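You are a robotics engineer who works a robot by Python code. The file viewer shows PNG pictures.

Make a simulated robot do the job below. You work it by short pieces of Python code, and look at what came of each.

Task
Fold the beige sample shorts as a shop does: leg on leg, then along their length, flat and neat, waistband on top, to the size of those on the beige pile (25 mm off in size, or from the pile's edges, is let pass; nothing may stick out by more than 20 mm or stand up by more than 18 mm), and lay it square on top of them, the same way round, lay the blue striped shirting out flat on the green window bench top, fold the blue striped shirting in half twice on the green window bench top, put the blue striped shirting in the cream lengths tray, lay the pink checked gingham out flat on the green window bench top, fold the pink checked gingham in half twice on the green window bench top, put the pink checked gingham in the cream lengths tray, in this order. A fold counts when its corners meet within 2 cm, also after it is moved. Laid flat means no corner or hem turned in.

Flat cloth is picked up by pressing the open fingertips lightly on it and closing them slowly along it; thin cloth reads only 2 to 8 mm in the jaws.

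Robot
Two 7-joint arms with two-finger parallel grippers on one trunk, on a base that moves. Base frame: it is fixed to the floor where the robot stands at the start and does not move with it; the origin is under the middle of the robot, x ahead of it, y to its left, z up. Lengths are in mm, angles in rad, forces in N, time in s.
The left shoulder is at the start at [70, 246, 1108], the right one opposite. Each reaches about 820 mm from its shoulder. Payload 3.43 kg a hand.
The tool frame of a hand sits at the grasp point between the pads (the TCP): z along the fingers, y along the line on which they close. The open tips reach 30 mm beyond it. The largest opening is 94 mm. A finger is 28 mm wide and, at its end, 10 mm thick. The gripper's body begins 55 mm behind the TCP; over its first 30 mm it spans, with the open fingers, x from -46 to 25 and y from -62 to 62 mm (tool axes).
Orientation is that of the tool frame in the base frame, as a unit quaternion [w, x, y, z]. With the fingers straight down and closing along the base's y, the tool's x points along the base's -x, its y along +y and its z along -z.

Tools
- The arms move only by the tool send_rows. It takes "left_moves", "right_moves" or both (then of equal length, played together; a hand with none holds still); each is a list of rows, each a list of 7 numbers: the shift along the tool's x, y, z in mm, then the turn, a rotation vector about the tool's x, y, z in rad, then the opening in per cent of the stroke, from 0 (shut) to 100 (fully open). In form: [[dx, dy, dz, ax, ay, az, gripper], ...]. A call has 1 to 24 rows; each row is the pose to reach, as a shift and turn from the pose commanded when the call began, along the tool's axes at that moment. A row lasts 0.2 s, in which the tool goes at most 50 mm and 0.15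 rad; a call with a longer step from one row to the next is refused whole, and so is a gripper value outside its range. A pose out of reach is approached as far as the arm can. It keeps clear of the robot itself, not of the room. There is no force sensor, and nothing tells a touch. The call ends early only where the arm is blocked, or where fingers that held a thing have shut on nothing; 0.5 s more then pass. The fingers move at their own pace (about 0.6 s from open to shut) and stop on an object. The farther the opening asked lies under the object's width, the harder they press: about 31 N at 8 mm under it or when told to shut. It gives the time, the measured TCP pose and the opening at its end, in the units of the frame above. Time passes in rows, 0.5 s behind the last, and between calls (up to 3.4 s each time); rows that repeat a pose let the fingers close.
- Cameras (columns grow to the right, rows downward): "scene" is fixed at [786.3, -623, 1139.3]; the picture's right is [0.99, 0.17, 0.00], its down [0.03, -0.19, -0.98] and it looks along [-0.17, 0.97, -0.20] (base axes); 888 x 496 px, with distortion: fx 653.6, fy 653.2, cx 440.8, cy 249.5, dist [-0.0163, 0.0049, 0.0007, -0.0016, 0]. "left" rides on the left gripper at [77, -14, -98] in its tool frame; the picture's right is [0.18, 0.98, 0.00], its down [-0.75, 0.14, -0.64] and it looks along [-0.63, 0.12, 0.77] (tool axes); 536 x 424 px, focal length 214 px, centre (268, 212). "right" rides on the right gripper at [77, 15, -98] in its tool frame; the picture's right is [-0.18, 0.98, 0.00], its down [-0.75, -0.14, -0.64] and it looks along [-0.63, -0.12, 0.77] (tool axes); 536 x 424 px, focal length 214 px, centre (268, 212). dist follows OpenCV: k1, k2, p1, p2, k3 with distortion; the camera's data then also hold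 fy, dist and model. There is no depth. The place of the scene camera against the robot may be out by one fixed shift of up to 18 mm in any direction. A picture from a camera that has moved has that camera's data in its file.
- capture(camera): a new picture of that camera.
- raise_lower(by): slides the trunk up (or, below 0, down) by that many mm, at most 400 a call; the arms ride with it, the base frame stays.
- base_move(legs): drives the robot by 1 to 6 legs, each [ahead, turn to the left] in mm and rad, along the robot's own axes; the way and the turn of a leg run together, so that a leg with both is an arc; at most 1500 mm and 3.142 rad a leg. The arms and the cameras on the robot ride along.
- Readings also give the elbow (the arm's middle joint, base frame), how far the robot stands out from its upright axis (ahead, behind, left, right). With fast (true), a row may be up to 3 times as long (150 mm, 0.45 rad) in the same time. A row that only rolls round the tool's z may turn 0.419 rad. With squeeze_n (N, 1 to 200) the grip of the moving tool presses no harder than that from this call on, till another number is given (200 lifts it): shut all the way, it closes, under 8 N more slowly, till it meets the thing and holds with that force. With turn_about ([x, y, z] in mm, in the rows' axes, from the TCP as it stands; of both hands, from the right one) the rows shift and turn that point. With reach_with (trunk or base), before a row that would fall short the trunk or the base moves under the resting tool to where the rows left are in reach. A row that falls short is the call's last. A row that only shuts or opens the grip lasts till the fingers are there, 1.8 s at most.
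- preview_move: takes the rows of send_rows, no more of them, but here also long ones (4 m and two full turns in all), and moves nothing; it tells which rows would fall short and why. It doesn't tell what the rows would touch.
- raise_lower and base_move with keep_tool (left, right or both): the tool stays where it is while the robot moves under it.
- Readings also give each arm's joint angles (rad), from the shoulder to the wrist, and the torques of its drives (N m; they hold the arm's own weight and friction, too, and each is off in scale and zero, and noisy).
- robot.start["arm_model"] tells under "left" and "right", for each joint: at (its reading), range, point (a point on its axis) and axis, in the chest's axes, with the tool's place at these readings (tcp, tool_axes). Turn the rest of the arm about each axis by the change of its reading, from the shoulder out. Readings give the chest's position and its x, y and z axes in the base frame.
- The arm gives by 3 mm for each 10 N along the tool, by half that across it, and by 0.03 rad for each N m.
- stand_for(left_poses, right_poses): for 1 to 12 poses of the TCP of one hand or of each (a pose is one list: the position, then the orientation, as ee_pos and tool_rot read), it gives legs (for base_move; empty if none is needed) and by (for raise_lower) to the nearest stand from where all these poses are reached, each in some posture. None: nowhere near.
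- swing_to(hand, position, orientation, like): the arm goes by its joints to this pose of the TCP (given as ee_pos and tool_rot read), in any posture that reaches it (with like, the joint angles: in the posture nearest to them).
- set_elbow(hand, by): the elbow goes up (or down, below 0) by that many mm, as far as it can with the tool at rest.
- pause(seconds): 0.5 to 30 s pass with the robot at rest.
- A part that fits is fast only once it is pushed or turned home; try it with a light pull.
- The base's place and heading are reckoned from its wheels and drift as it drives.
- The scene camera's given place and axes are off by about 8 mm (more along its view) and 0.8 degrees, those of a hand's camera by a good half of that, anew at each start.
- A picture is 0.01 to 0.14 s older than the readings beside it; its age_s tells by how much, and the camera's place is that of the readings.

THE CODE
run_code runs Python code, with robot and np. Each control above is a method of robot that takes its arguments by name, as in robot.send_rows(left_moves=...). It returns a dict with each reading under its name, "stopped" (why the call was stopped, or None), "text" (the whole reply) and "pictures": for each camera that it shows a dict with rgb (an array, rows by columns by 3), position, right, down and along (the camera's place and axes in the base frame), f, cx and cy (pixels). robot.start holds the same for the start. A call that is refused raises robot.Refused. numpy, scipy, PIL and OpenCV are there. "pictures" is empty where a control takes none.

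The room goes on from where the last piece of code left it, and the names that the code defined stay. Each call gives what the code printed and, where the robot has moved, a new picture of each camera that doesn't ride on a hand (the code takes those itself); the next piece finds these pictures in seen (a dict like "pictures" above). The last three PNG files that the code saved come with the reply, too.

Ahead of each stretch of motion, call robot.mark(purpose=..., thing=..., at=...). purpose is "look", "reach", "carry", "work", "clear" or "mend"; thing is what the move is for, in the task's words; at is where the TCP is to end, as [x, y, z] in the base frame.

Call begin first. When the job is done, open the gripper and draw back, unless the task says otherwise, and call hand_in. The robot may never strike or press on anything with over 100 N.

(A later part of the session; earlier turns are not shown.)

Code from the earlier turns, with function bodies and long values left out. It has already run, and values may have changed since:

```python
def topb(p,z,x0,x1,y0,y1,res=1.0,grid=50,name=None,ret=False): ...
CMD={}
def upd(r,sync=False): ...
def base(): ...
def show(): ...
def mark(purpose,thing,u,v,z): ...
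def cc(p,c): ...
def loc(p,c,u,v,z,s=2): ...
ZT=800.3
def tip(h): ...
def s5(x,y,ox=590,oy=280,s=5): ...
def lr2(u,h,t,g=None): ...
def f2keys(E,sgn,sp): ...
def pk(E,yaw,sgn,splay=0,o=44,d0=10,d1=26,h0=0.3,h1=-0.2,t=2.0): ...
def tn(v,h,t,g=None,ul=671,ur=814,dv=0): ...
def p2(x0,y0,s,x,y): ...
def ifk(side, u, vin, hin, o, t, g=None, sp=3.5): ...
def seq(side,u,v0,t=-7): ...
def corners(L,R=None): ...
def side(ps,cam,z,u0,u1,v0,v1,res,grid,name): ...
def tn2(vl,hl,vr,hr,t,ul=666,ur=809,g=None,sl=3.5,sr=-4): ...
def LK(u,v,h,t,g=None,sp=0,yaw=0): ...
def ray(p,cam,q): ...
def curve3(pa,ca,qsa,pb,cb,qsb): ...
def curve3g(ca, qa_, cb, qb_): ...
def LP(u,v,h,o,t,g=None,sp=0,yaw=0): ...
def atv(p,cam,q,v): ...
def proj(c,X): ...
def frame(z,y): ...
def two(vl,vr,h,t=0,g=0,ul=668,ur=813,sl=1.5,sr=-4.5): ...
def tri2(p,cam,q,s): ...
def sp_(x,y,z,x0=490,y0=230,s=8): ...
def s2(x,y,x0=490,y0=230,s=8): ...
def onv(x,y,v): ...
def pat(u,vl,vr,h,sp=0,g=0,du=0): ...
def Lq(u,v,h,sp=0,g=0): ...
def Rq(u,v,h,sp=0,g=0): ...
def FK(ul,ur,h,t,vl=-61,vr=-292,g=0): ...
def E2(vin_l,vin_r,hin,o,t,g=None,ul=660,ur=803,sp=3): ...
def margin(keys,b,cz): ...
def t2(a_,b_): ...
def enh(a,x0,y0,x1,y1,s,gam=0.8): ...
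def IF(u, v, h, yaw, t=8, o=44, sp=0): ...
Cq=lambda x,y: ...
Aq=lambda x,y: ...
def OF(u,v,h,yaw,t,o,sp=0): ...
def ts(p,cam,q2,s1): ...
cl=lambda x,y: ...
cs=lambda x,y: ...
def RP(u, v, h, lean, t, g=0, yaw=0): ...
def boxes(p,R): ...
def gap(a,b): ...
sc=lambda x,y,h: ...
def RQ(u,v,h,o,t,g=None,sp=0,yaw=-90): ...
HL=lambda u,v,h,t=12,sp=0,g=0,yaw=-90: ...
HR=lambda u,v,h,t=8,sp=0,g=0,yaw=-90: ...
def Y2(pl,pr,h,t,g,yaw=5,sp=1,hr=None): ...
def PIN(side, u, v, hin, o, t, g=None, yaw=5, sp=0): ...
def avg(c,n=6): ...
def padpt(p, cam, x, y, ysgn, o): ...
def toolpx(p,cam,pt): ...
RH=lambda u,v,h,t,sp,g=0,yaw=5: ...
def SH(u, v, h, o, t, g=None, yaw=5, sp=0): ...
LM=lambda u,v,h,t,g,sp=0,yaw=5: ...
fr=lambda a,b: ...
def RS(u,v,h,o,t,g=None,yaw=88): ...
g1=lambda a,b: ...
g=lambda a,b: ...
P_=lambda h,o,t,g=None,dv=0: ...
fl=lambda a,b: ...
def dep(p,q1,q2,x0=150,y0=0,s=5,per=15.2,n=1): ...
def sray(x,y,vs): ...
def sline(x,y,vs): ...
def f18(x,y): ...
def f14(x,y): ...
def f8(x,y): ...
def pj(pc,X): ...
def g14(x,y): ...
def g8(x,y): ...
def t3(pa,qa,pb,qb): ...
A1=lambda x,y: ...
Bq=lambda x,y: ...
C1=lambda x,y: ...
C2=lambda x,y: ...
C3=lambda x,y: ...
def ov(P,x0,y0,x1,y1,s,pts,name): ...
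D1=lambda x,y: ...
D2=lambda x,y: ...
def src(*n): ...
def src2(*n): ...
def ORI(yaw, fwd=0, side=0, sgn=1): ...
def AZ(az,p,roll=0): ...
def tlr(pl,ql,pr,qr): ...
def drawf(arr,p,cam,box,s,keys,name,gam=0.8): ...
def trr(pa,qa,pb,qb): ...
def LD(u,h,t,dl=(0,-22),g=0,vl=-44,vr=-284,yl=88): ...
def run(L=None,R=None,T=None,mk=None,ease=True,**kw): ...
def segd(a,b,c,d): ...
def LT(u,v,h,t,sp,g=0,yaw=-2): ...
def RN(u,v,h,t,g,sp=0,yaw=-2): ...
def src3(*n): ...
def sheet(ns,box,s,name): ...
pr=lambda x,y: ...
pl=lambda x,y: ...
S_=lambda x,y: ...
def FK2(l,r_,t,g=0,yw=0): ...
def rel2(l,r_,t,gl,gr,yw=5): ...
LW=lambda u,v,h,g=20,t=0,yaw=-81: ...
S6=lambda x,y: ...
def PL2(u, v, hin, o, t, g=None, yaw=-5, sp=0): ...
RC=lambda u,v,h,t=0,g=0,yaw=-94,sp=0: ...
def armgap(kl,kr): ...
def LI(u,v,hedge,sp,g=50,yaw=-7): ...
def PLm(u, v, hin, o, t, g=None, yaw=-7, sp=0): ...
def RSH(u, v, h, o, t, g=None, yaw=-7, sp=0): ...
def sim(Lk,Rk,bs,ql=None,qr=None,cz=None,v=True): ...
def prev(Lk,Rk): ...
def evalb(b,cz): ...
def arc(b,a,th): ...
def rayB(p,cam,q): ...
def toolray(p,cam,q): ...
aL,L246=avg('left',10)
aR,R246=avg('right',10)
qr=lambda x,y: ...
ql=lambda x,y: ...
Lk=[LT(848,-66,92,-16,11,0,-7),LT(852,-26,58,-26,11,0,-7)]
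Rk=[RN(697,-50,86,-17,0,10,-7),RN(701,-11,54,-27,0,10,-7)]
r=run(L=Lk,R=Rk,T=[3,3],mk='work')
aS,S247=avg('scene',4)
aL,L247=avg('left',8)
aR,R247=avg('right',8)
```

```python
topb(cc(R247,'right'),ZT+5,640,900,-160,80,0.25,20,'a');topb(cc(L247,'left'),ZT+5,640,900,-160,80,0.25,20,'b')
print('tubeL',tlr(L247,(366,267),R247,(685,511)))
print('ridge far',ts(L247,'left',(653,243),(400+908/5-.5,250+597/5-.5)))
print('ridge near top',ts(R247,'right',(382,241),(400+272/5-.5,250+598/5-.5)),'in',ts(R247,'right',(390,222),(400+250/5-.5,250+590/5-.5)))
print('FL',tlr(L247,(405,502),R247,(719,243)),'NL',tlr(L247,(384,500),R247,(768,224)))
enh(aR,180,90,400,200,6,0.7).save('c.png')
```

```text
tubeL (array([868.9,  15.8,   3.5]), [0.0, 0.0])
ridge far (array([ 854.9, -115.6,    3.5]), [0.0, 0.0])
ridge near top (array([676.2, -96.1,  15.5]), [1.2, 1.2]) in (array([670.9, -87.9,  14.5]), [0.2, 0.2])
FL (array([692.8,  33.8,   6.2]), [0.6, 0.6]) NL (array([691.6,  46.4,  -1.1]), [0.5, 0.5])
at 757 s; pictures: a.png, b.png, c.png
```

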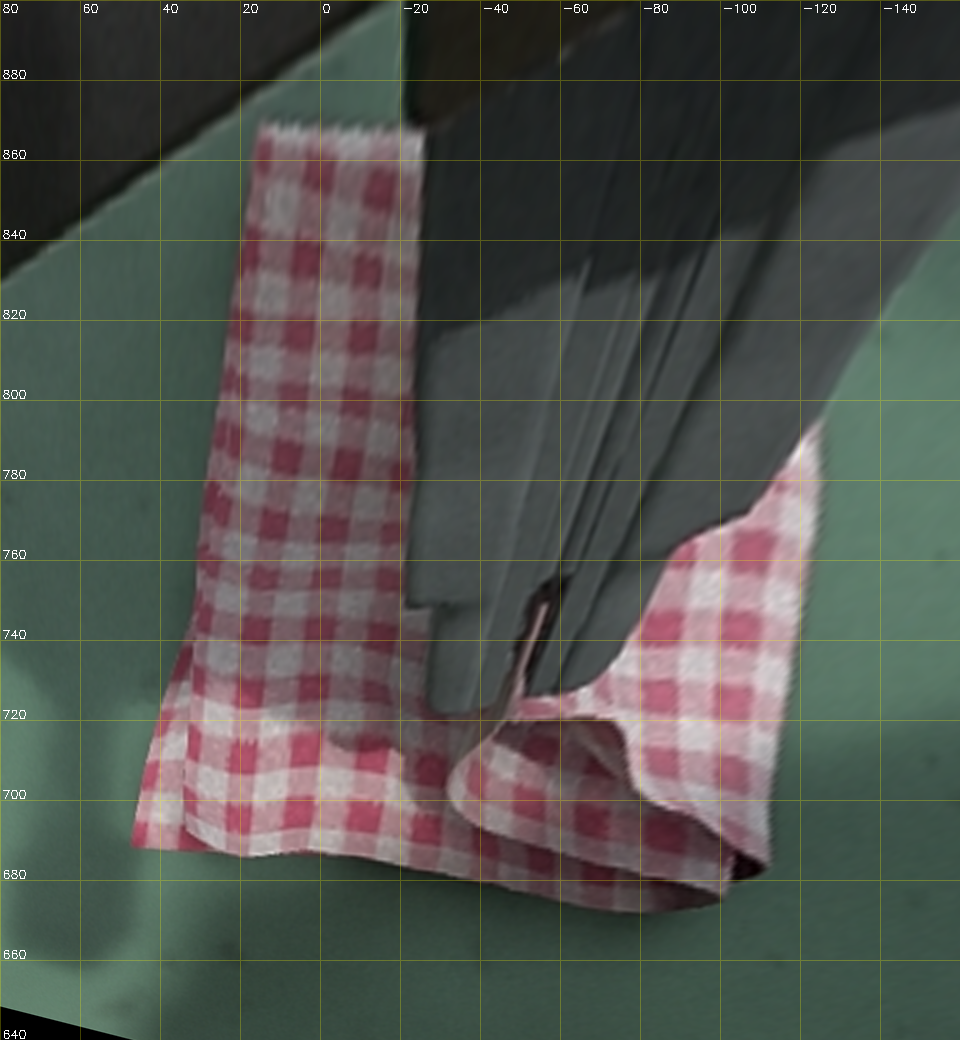

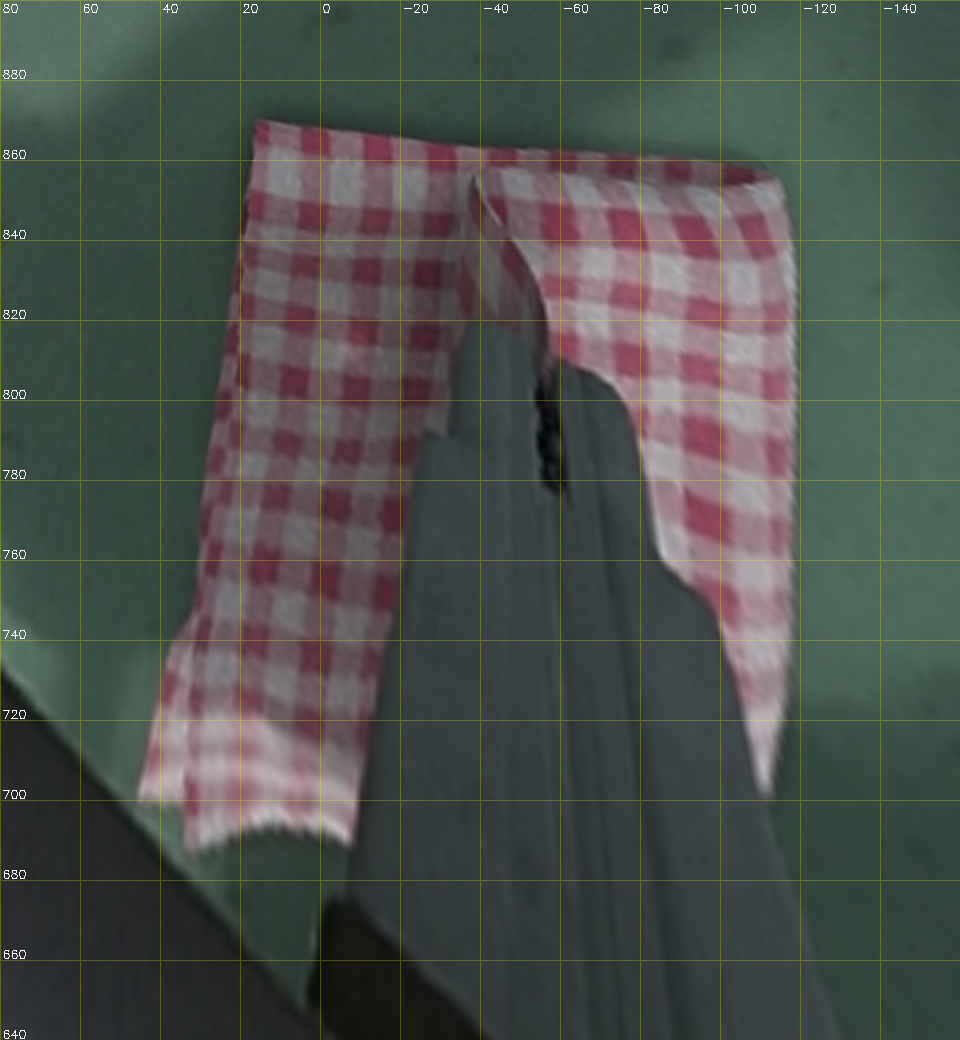

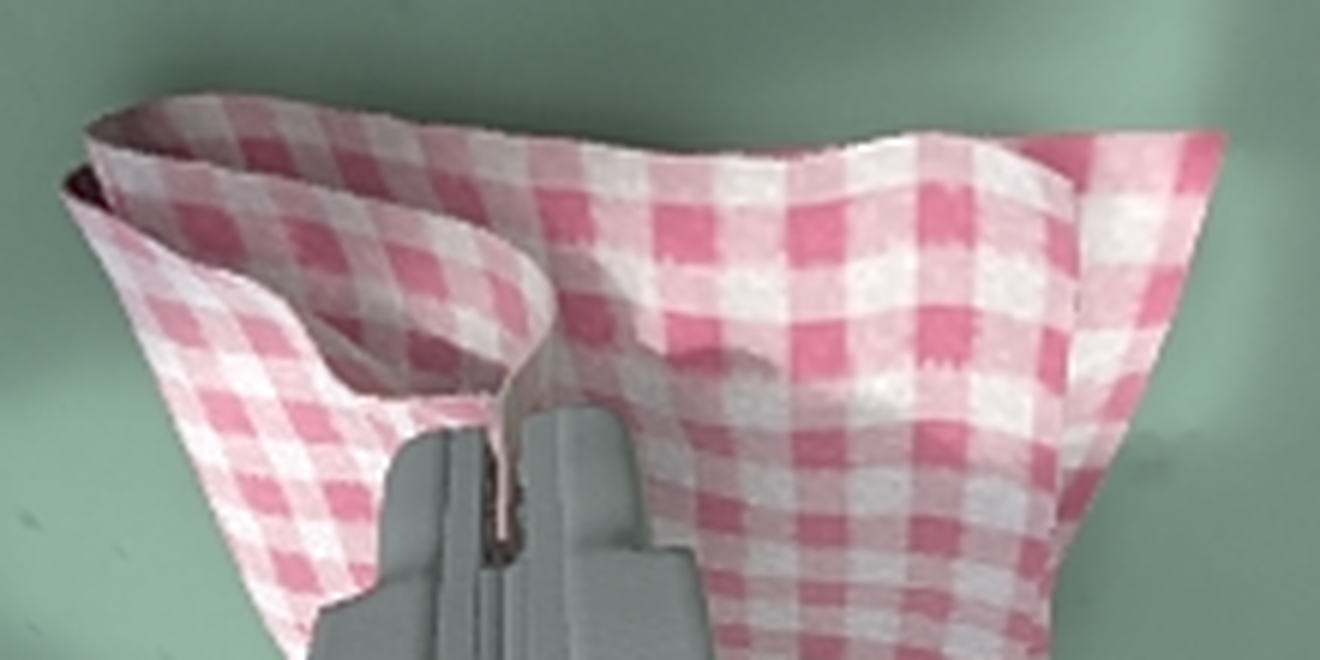

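```python
Lk=[LT(853,-7,37,-30,11,0,-7),LT(853.5,3,18,-31,11,0,-7)]
Rk=[RN(702,6,35,-29,0,10,-7),RN(702.5,15,16,-29,0,10,-7)]
sim(Lk,Rk,[base()]*2)
r=run(L=Lk,R=Rk,T=[2,3],mk='work')
print(tip('left'),tip('right'))
aS,S248=avg('scene',4);aL,L248=avg('left',8);aR,R248=avg('right',8)
enh(aS,410,280,610,400,6).save('a.png');enh(aL,150,80,400,280,5).save('b.png');enh(aR,130,80,380,280,5).save('c.png')
```

```text
b [ 415. -124.   12.] gap 90 arm 147 L [ 1.71  0.51  1.17  1.57 -0.47 -1.34 -2.37] 0 R [ 1.9  -0.35  1.14  1.53 -0.49 -1.95  2.62] 0
b [ 415. -124.   12.] gap 90 arm 147 L [ 1.67  0.53  1.17  1.55 -0.49 -1.32 -2.42] 0 R [ 1.81 -0.37  1.14  1.47 -0.54 -1.99  2.65] 0
rows 5 {'left': [15.299, 0.038], 'right': [13.484, 0.02]}
every row is in reach
rows 5 {'left': [15.299, 0.038], 'right': [13.484, 0.02]}
t 758.5 stopped None base [ 415.4 -124.3   12.4] chest z 1101.6
left [860.8  17.7 844. ] err [-0.2  0.3  0.5] rot err [ 0.1 -0.   0.1] open 1.9 q [1.68, 0.52, 1.16, 1.54, -0.48, -1.32, -2.42] elbow [ 662.  305. 1117.]
right [698.7  30.3 842.8] err [-0.4  0.5  0.7] rot err [-0.1  0.1  0.3] open 2.4 q [1.85, -0.39, 1.12, 1.47, -0.52, -1.94, 2.6] elbow [ 751. -165. 1161.]
[853.3   3.4  18.4] [702.2  15.5  16.7]
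at 759 s; pictures: scene, a.png, b.png, c.png
```

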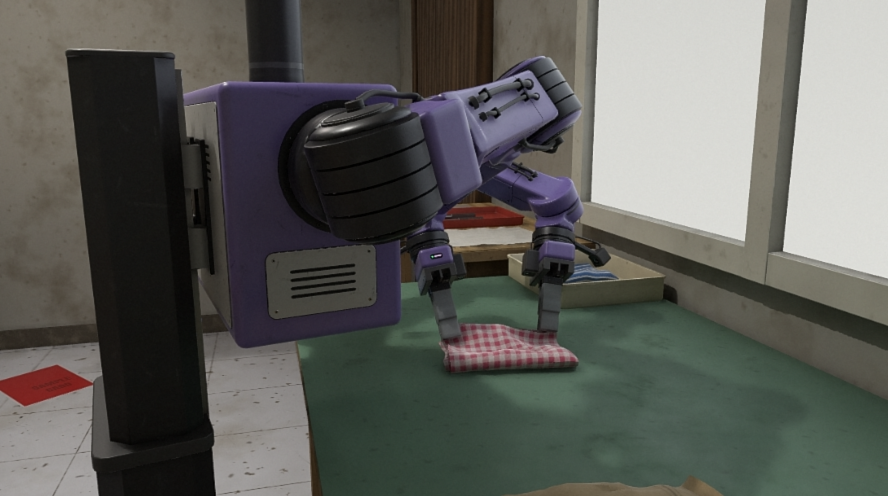

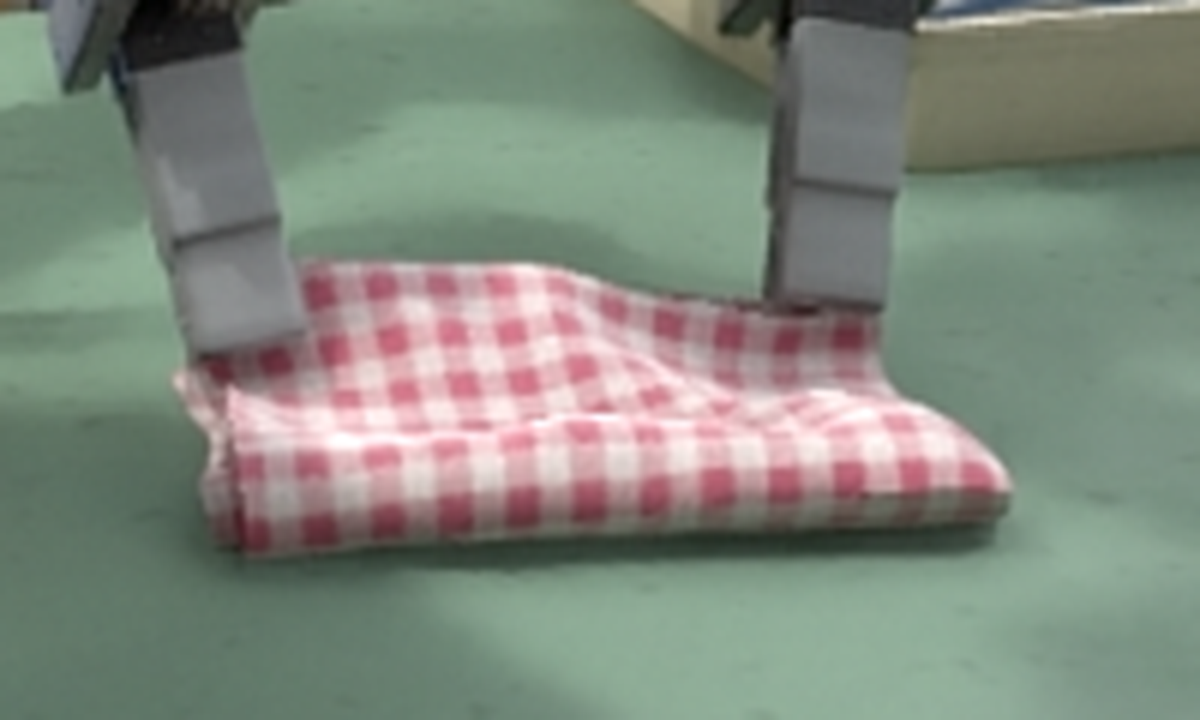

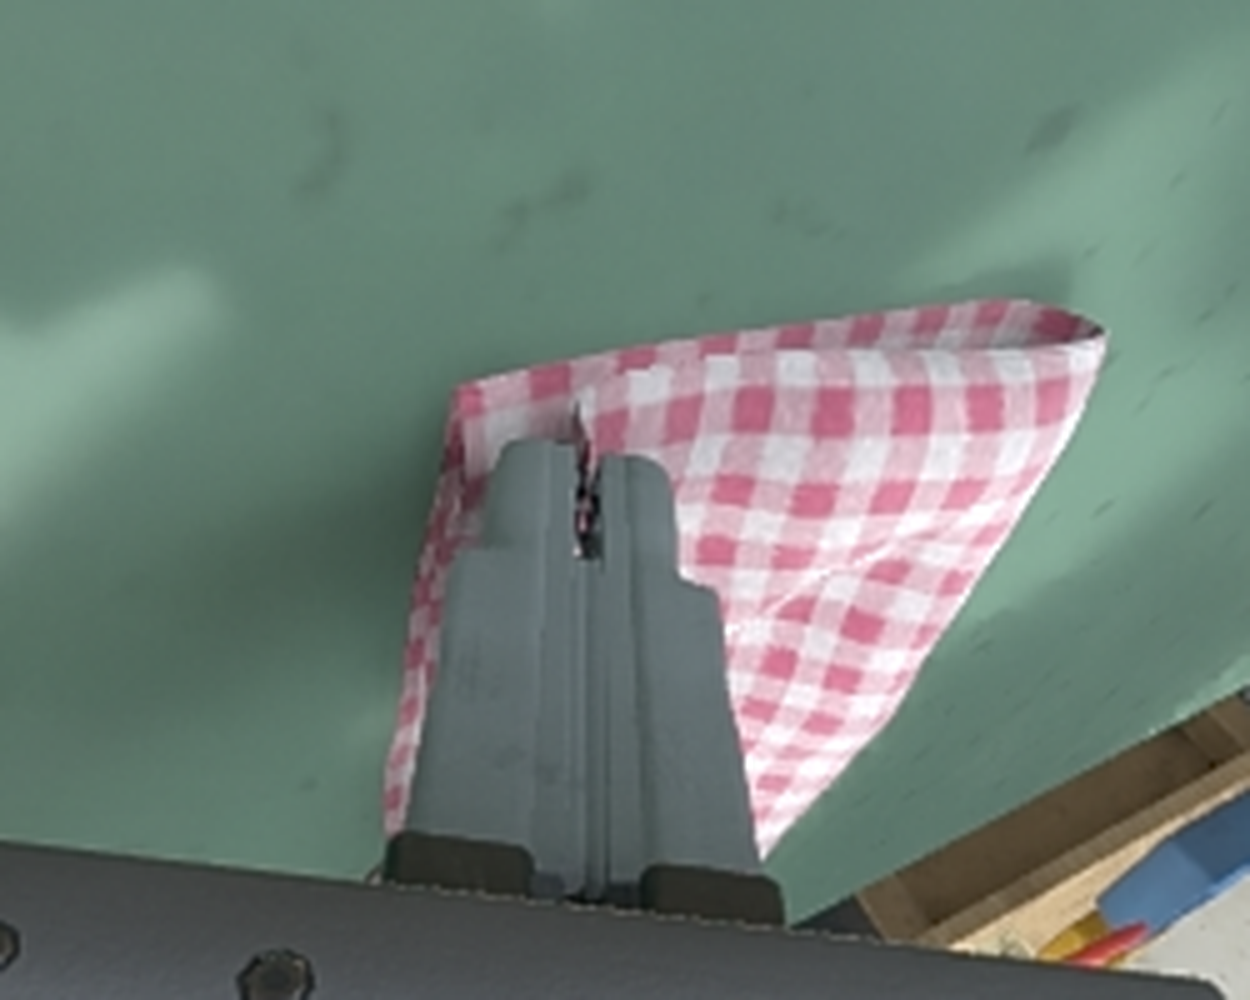

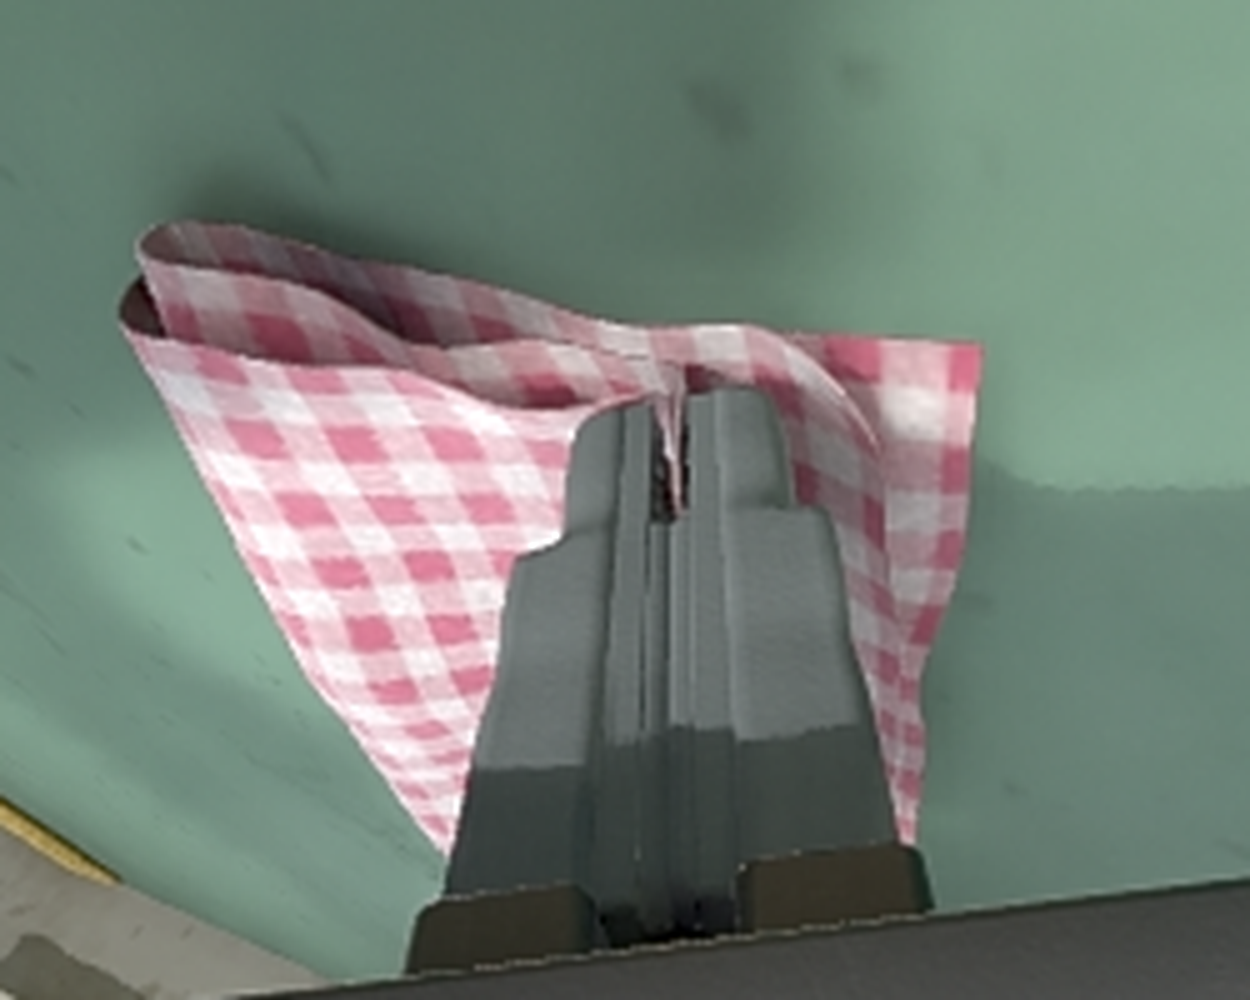

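```python
qr=lambda x,y:p2(130,80,5,x,y);ql=lambda x,y:p2(150,80,5,x,y)
for nm,q in[('NL',(981,343)),('FL',(880,452)),('FLb',(760,328)),('ridge in',(140,255)),('ridge out',(120,315))]:
    o,d=rayB(R248,'right',qr(*q));print(nm,[ (o+d*(h-o[2])/d[2]).round(0).tolist() for h in(2,7,12,17,22)])
for nm,q in[('tubeL',(455,388)),('exit',(577,400)),('ridge',(1105,335))]:
    o,d=rayB(L248,'left',ql(*q));print(nm,[ (o+d*(h-o[2])/d[2]).round(0).tolist() for h in(2,7,12,17,22)])
aS,S248=avg('scene',12)
enh(aS,432,325,480,380,18).save('a.png');enh(aR,250,130,340,220,12,0.7).save('b.png')
topb(cc(R248,'right'),ZT+5,640,900,-160,80,0.25,20,'c')
```

```text
NL [[689.0, 49.0, 2.0], [686.0, 51.0, 7.0], [682.0, 53.0, 12.0], [679.0, 55.0, 17.0], [675.0, 57.0, 22.0]]
FL [[705.0, 35.0, 2.0], [701.0, 37.0, 7.0], [697.0, 40.0, 12.0], [693.0, 42.0, 17.0], [688.0, 45.0, 22.0]]
FLb [[688.0, 22.0, 2.0], [684.0, 25.0, 7.0], [681.0, 29.0, 12.0], [678.0, 32.0, 17.0], [674.0, 35.0, 22.0]]
ridge in [[676.0, -92.0, 2.0], [673.0, -83.0, 7.0], [671.0, -74.0, 12.0], [668.0, -65.0, 17.0], [665.0, -56.0, 22.0]]
ridge out [[688.0, -110.0, 2.0], [684.0, -100.0, 7.0], [681.0, -90.0, 12.0], [678.0, -81.0, 17.0], [674.0, -71.0, 22.0]]
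tubeL [[871.0, 13.0, 2.0], [875.0, 15.0, 7.0], [880.0, 17.0, 12.0], [884.0, 19.0, 17.0], [889.0, 21.0, 22.0]]
exit [[862.0, -7.0, 2.0], [867.0, -4.0, 7.0], [872.0, -1.0, 12.0], [877.0, 2.0, 17.0], [882.0, 5.0, 22.0]]
ridge [[835.0, -133.0, 2.0], [842.0, -124.0, 7.0], [848.0, -115.0, 12.0], [854.0, -106.0, 17.0], [861.0, -97.0, 22.0]]
at 759 s; pictures: a.png, b.png, c.png
```

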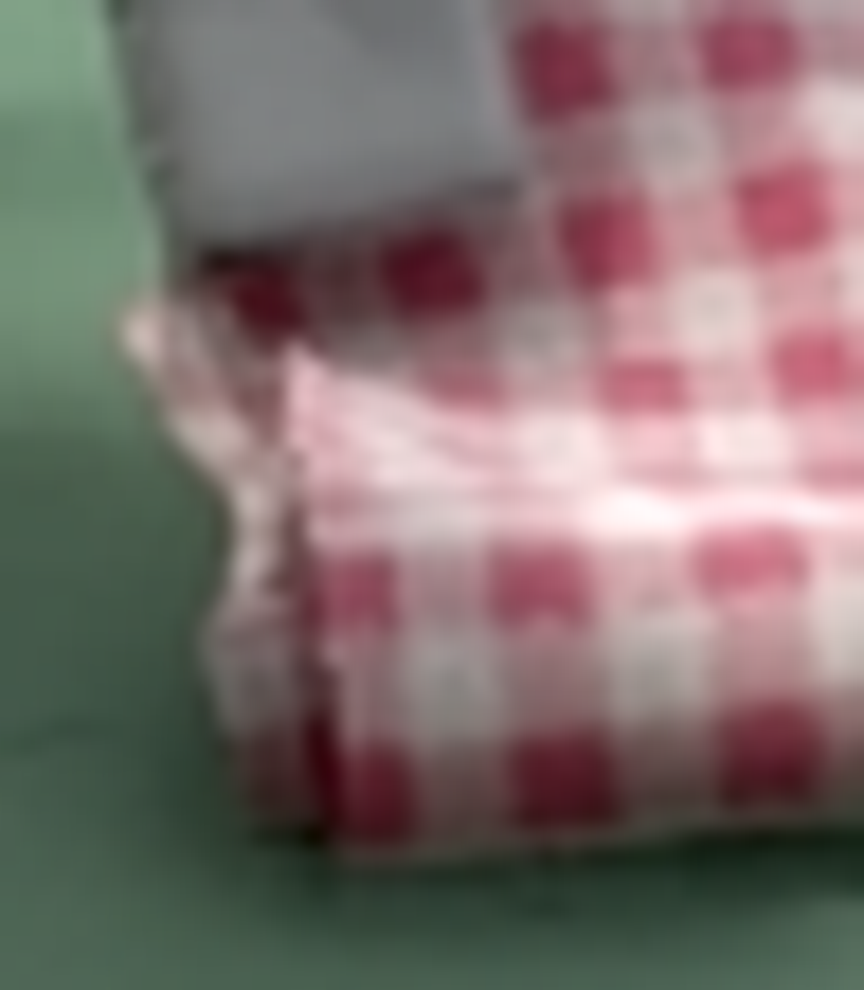

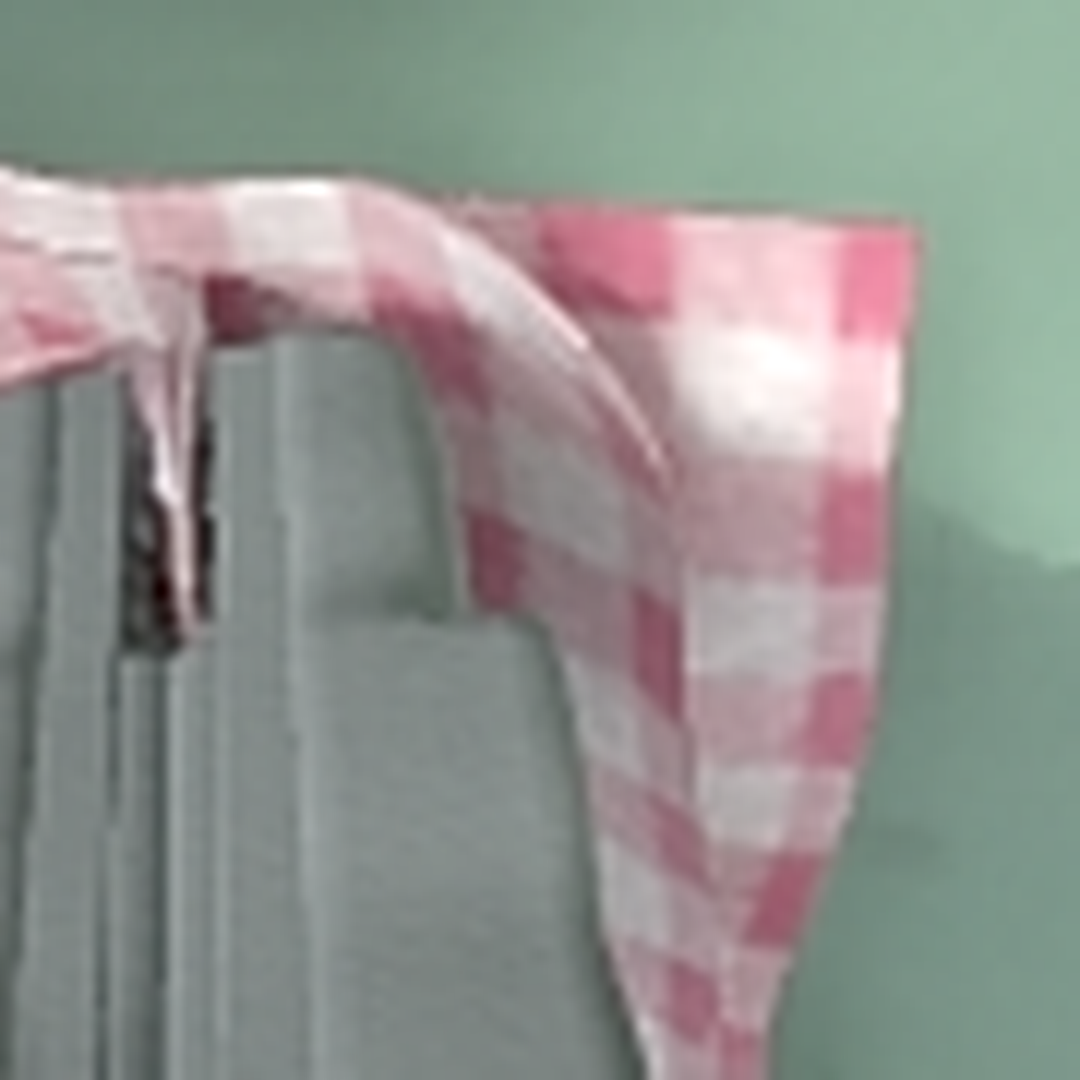

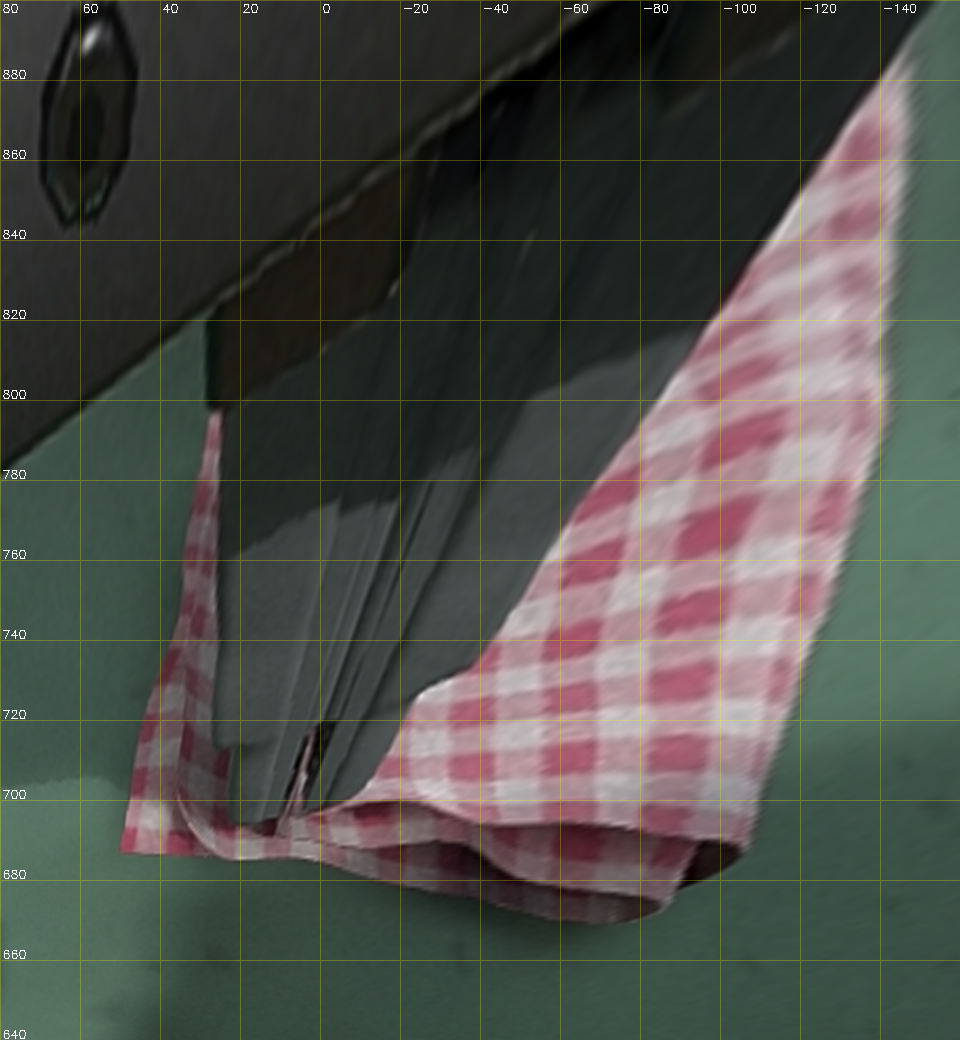

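```python
PRn=lambda u,v,h,o,t,g=None,sp=10,yaw=-7:PIN('L',u,v,h,o,t,g,yaw,sp)
Lk=[PL2(853.5,2.6,19.5,13,23,yaw=-7,sp=11),PL2(853.5,2.6,20.5,32,11,yaw=-7,sp=11)]
Rk=[PRn(702.5,15.5,18,13,21),PRn(702.5,16,20,37,9)]
sim(Lk,Rk,[base()]*2)
r=run(L=Lk,R=Rk,T=[2,3],mk='clear',ease=False)
r=robot.pause(seconds=0.5);upd(r)
print(tip('left'),tip('right'))
aS,S249=avg('scene',4);aL,L249=avg('left',8);aR,R249=avg('right',8)
enh(aS,410,280,610,400,6).save('a.png');enh(aL,150,80,400,280,5).save('b.png');enh(aR,130,80,380,280,5).save('c.png')
```

```text
b [ 415. -124.   12.] gap 90 arm 154 L [ 1.75  0.47  1.1   1.57 -0.55 -1.34 -2.31] 0 R [ 1.85 -0.3   1.16  1.59 -0.68 -1.8   2.62] 0
b [ 415. -124.   12.] gap 90 arm 163 L [ 1.84  0.37  1.03  1.58 -0.61 -1.38 -2.15] 0 R [ 1.85 -0.19  1.21  1.74 -0.92 -1.63  2.66] 0
rows 5 {'left': [1.488, 0.07], 'right': [2.462, 0.07]}
every row is in reach
rows 5 {'left': [1.488, 0.07], 'right': [2.462, 0.07]}
t 760.1 stopped None base [ 415.4 -124.3   12.4] chest z 1102.1
left [861.8  23.  846.4] err [ 0.  -0.1 -0.3] rot err [0.1 0.  0.2] open 32.1 q [1.83, 0.37, 1.04, 1.57, -0.62, -1.4, -2.14] elbow [ 679.  269. 1159.]
right [700.5  39.8 846.7] err [0.4 0.5 0.1] rot err [ 0.1 -0.2 -0.1] open 37.5 q [1.86, -0.19, 1.2, 1.74, -0.92, -1.61, 2.65] elbow [ 782. -213. 1171.]
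[855.3  18.2  17.3] [705.1  34.5  17. ]
at 761 s; pictures: scene, a.png, b.png, c.png
```

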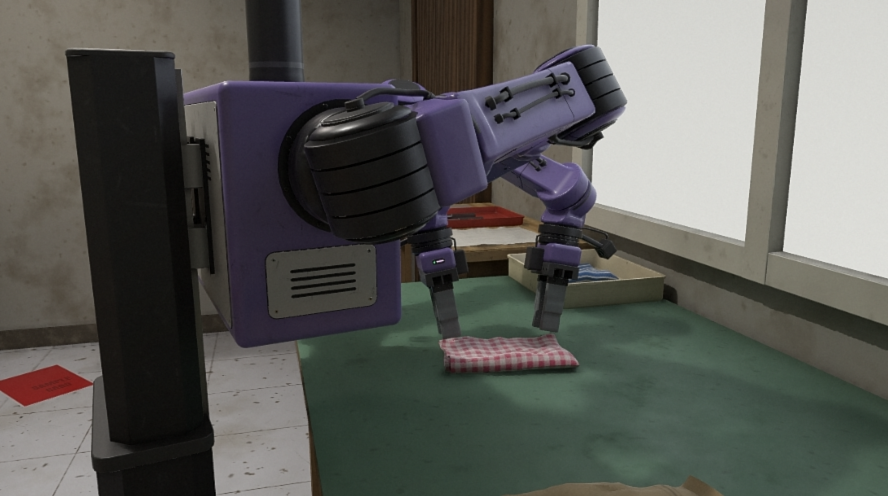

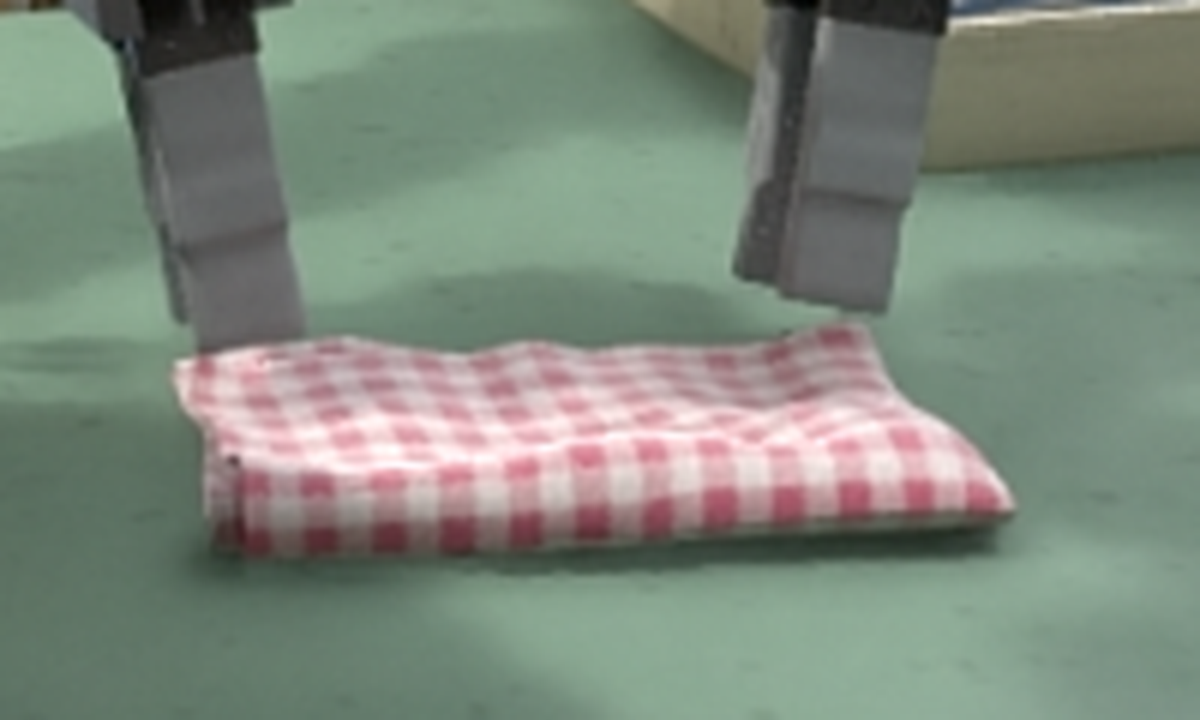

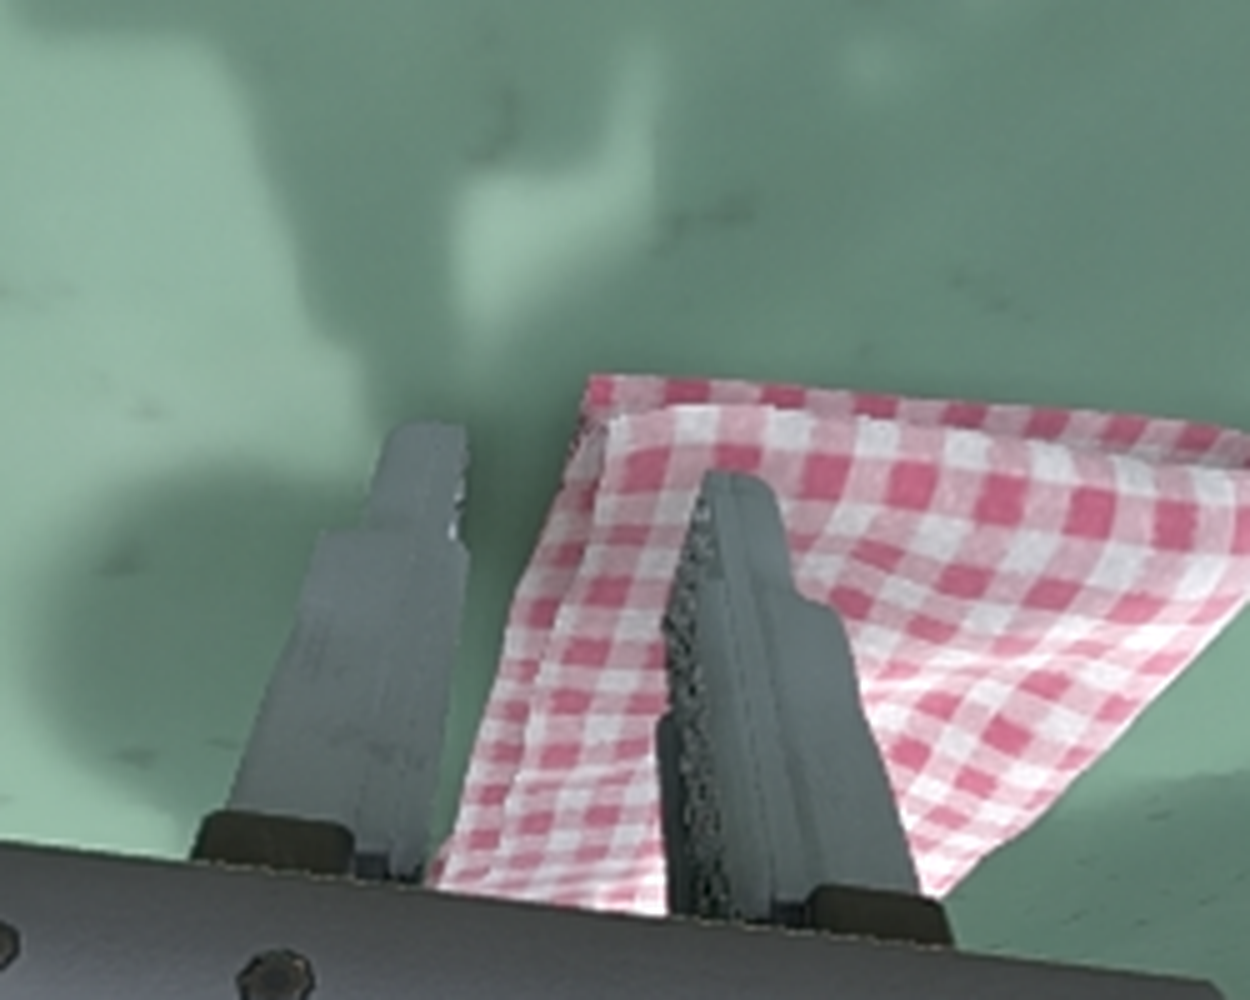

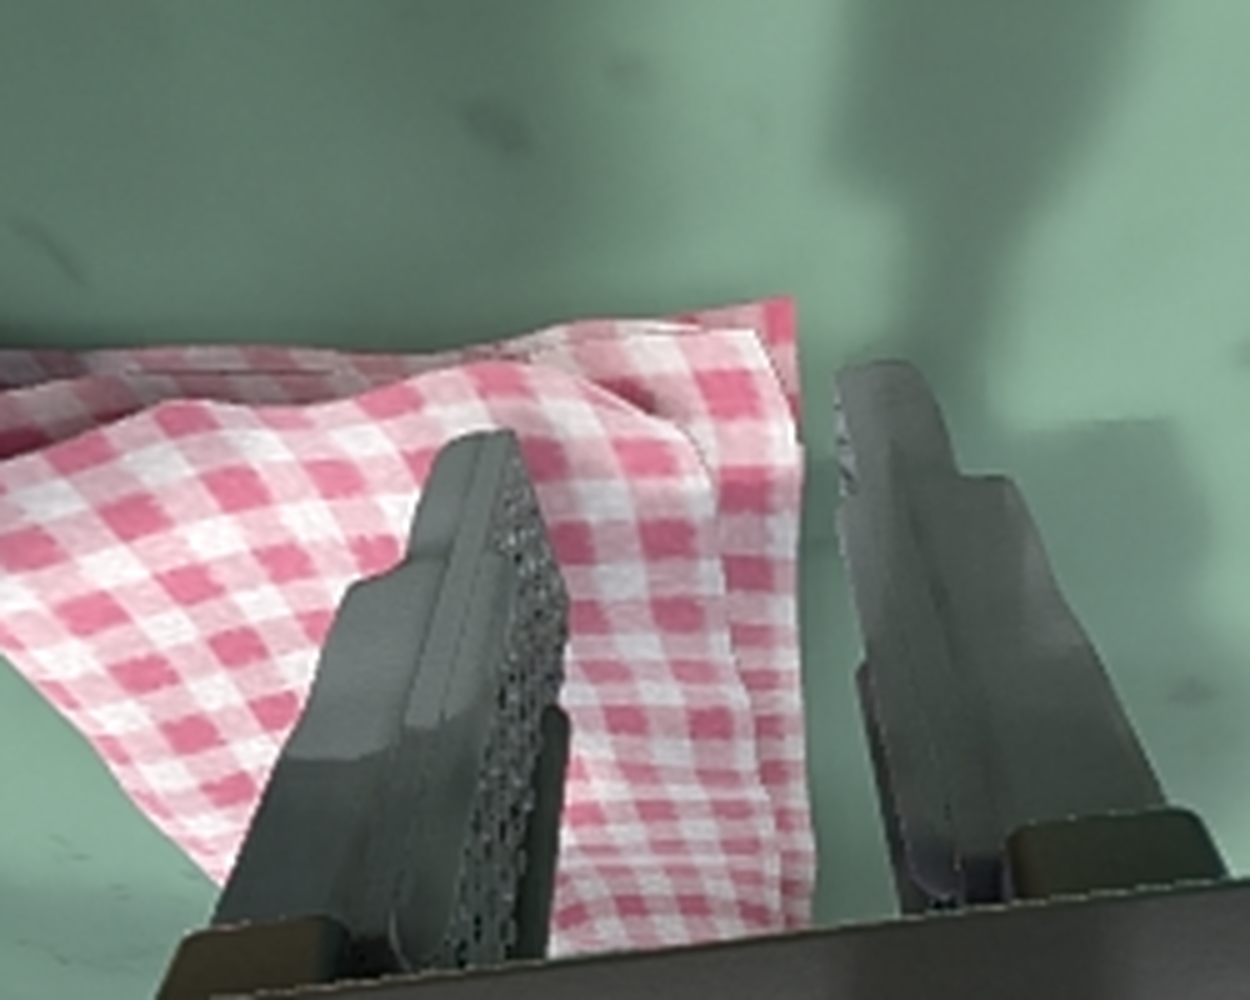

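```python
aR,R249=avg('right',12);aL,L249=avg('left',12)
enh(aR,235,125,305,185,16,0.9).save('c.png')
Lk=[PL2(853,1,32,33,6,yaw=-7,sp=10),LT(851,-22,44,0,8,34,-7)]
Rk=[PRn(702.5,14,32,37,5),RN(701,-4,44,0,36,9,-7)]
sim(Lk,Rk,[base()]*2)
r=run(L=Lk,R=Rk,T=[2,2],mk='clear')
r=robot.pause(seconds=1);upd(r)
aS,S250=avg('scene',8);aL,L250=avg('left',12);aR,R250=avg('right',12)
enh(aL,100,80,400,280,4).save('a.png');enh(aR,130,60,430,260,4).save('b.png')
```

```text
b [ 415. -124.   12.] gap 88 arm 164 L [ 1.9   0.33  1.02  1.6  -0.63 -1.42 -2.05] 0 R [ 1.88 -0.13  1.23  1.82 -0.98 -1.57  2.67] 0
b [ 415. -124.   12.] gap 83 arm 164 L [ 1.96  0.18  1.02  1.6  -0.63 -1.43 -1.9 ] 0 R [ 1.92  0.05  1.25  2.05 -1.08 -1.49  2.72] 0
rows 4 {'left': [23.4, 0.062], 'right': [21.432, 0.05]}
every row is in reach
rows 4 {'left': [23.4, 0.062], 'right': [21.432, 0.05]}
t 762.0 stopped None base [ 415.4 -124.3   12.4] chest z 1102.0
left [855.1 -21.5 873.3] err [-0.1  1.  -0.7] rot err [-0.3  0.1 -0.1] open 35.1 q [1.96, 0.18, 1.01, 1.59, -0.63, -1.43, -1.91] elbow [ 690.  216. 1198.]
right [695.8  -2.6 873.8] err [-0.5  0.8 -0.1] rot err [-0.  -0.2  0.1] open 37.5 q [1.91, 0.05, 1.25, 2.05, -1.08, -1.5, 2.73] elbow [ 802. -278. 1191.]
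at 763 s; pictures: scene, c.png, a.png, b.png
```

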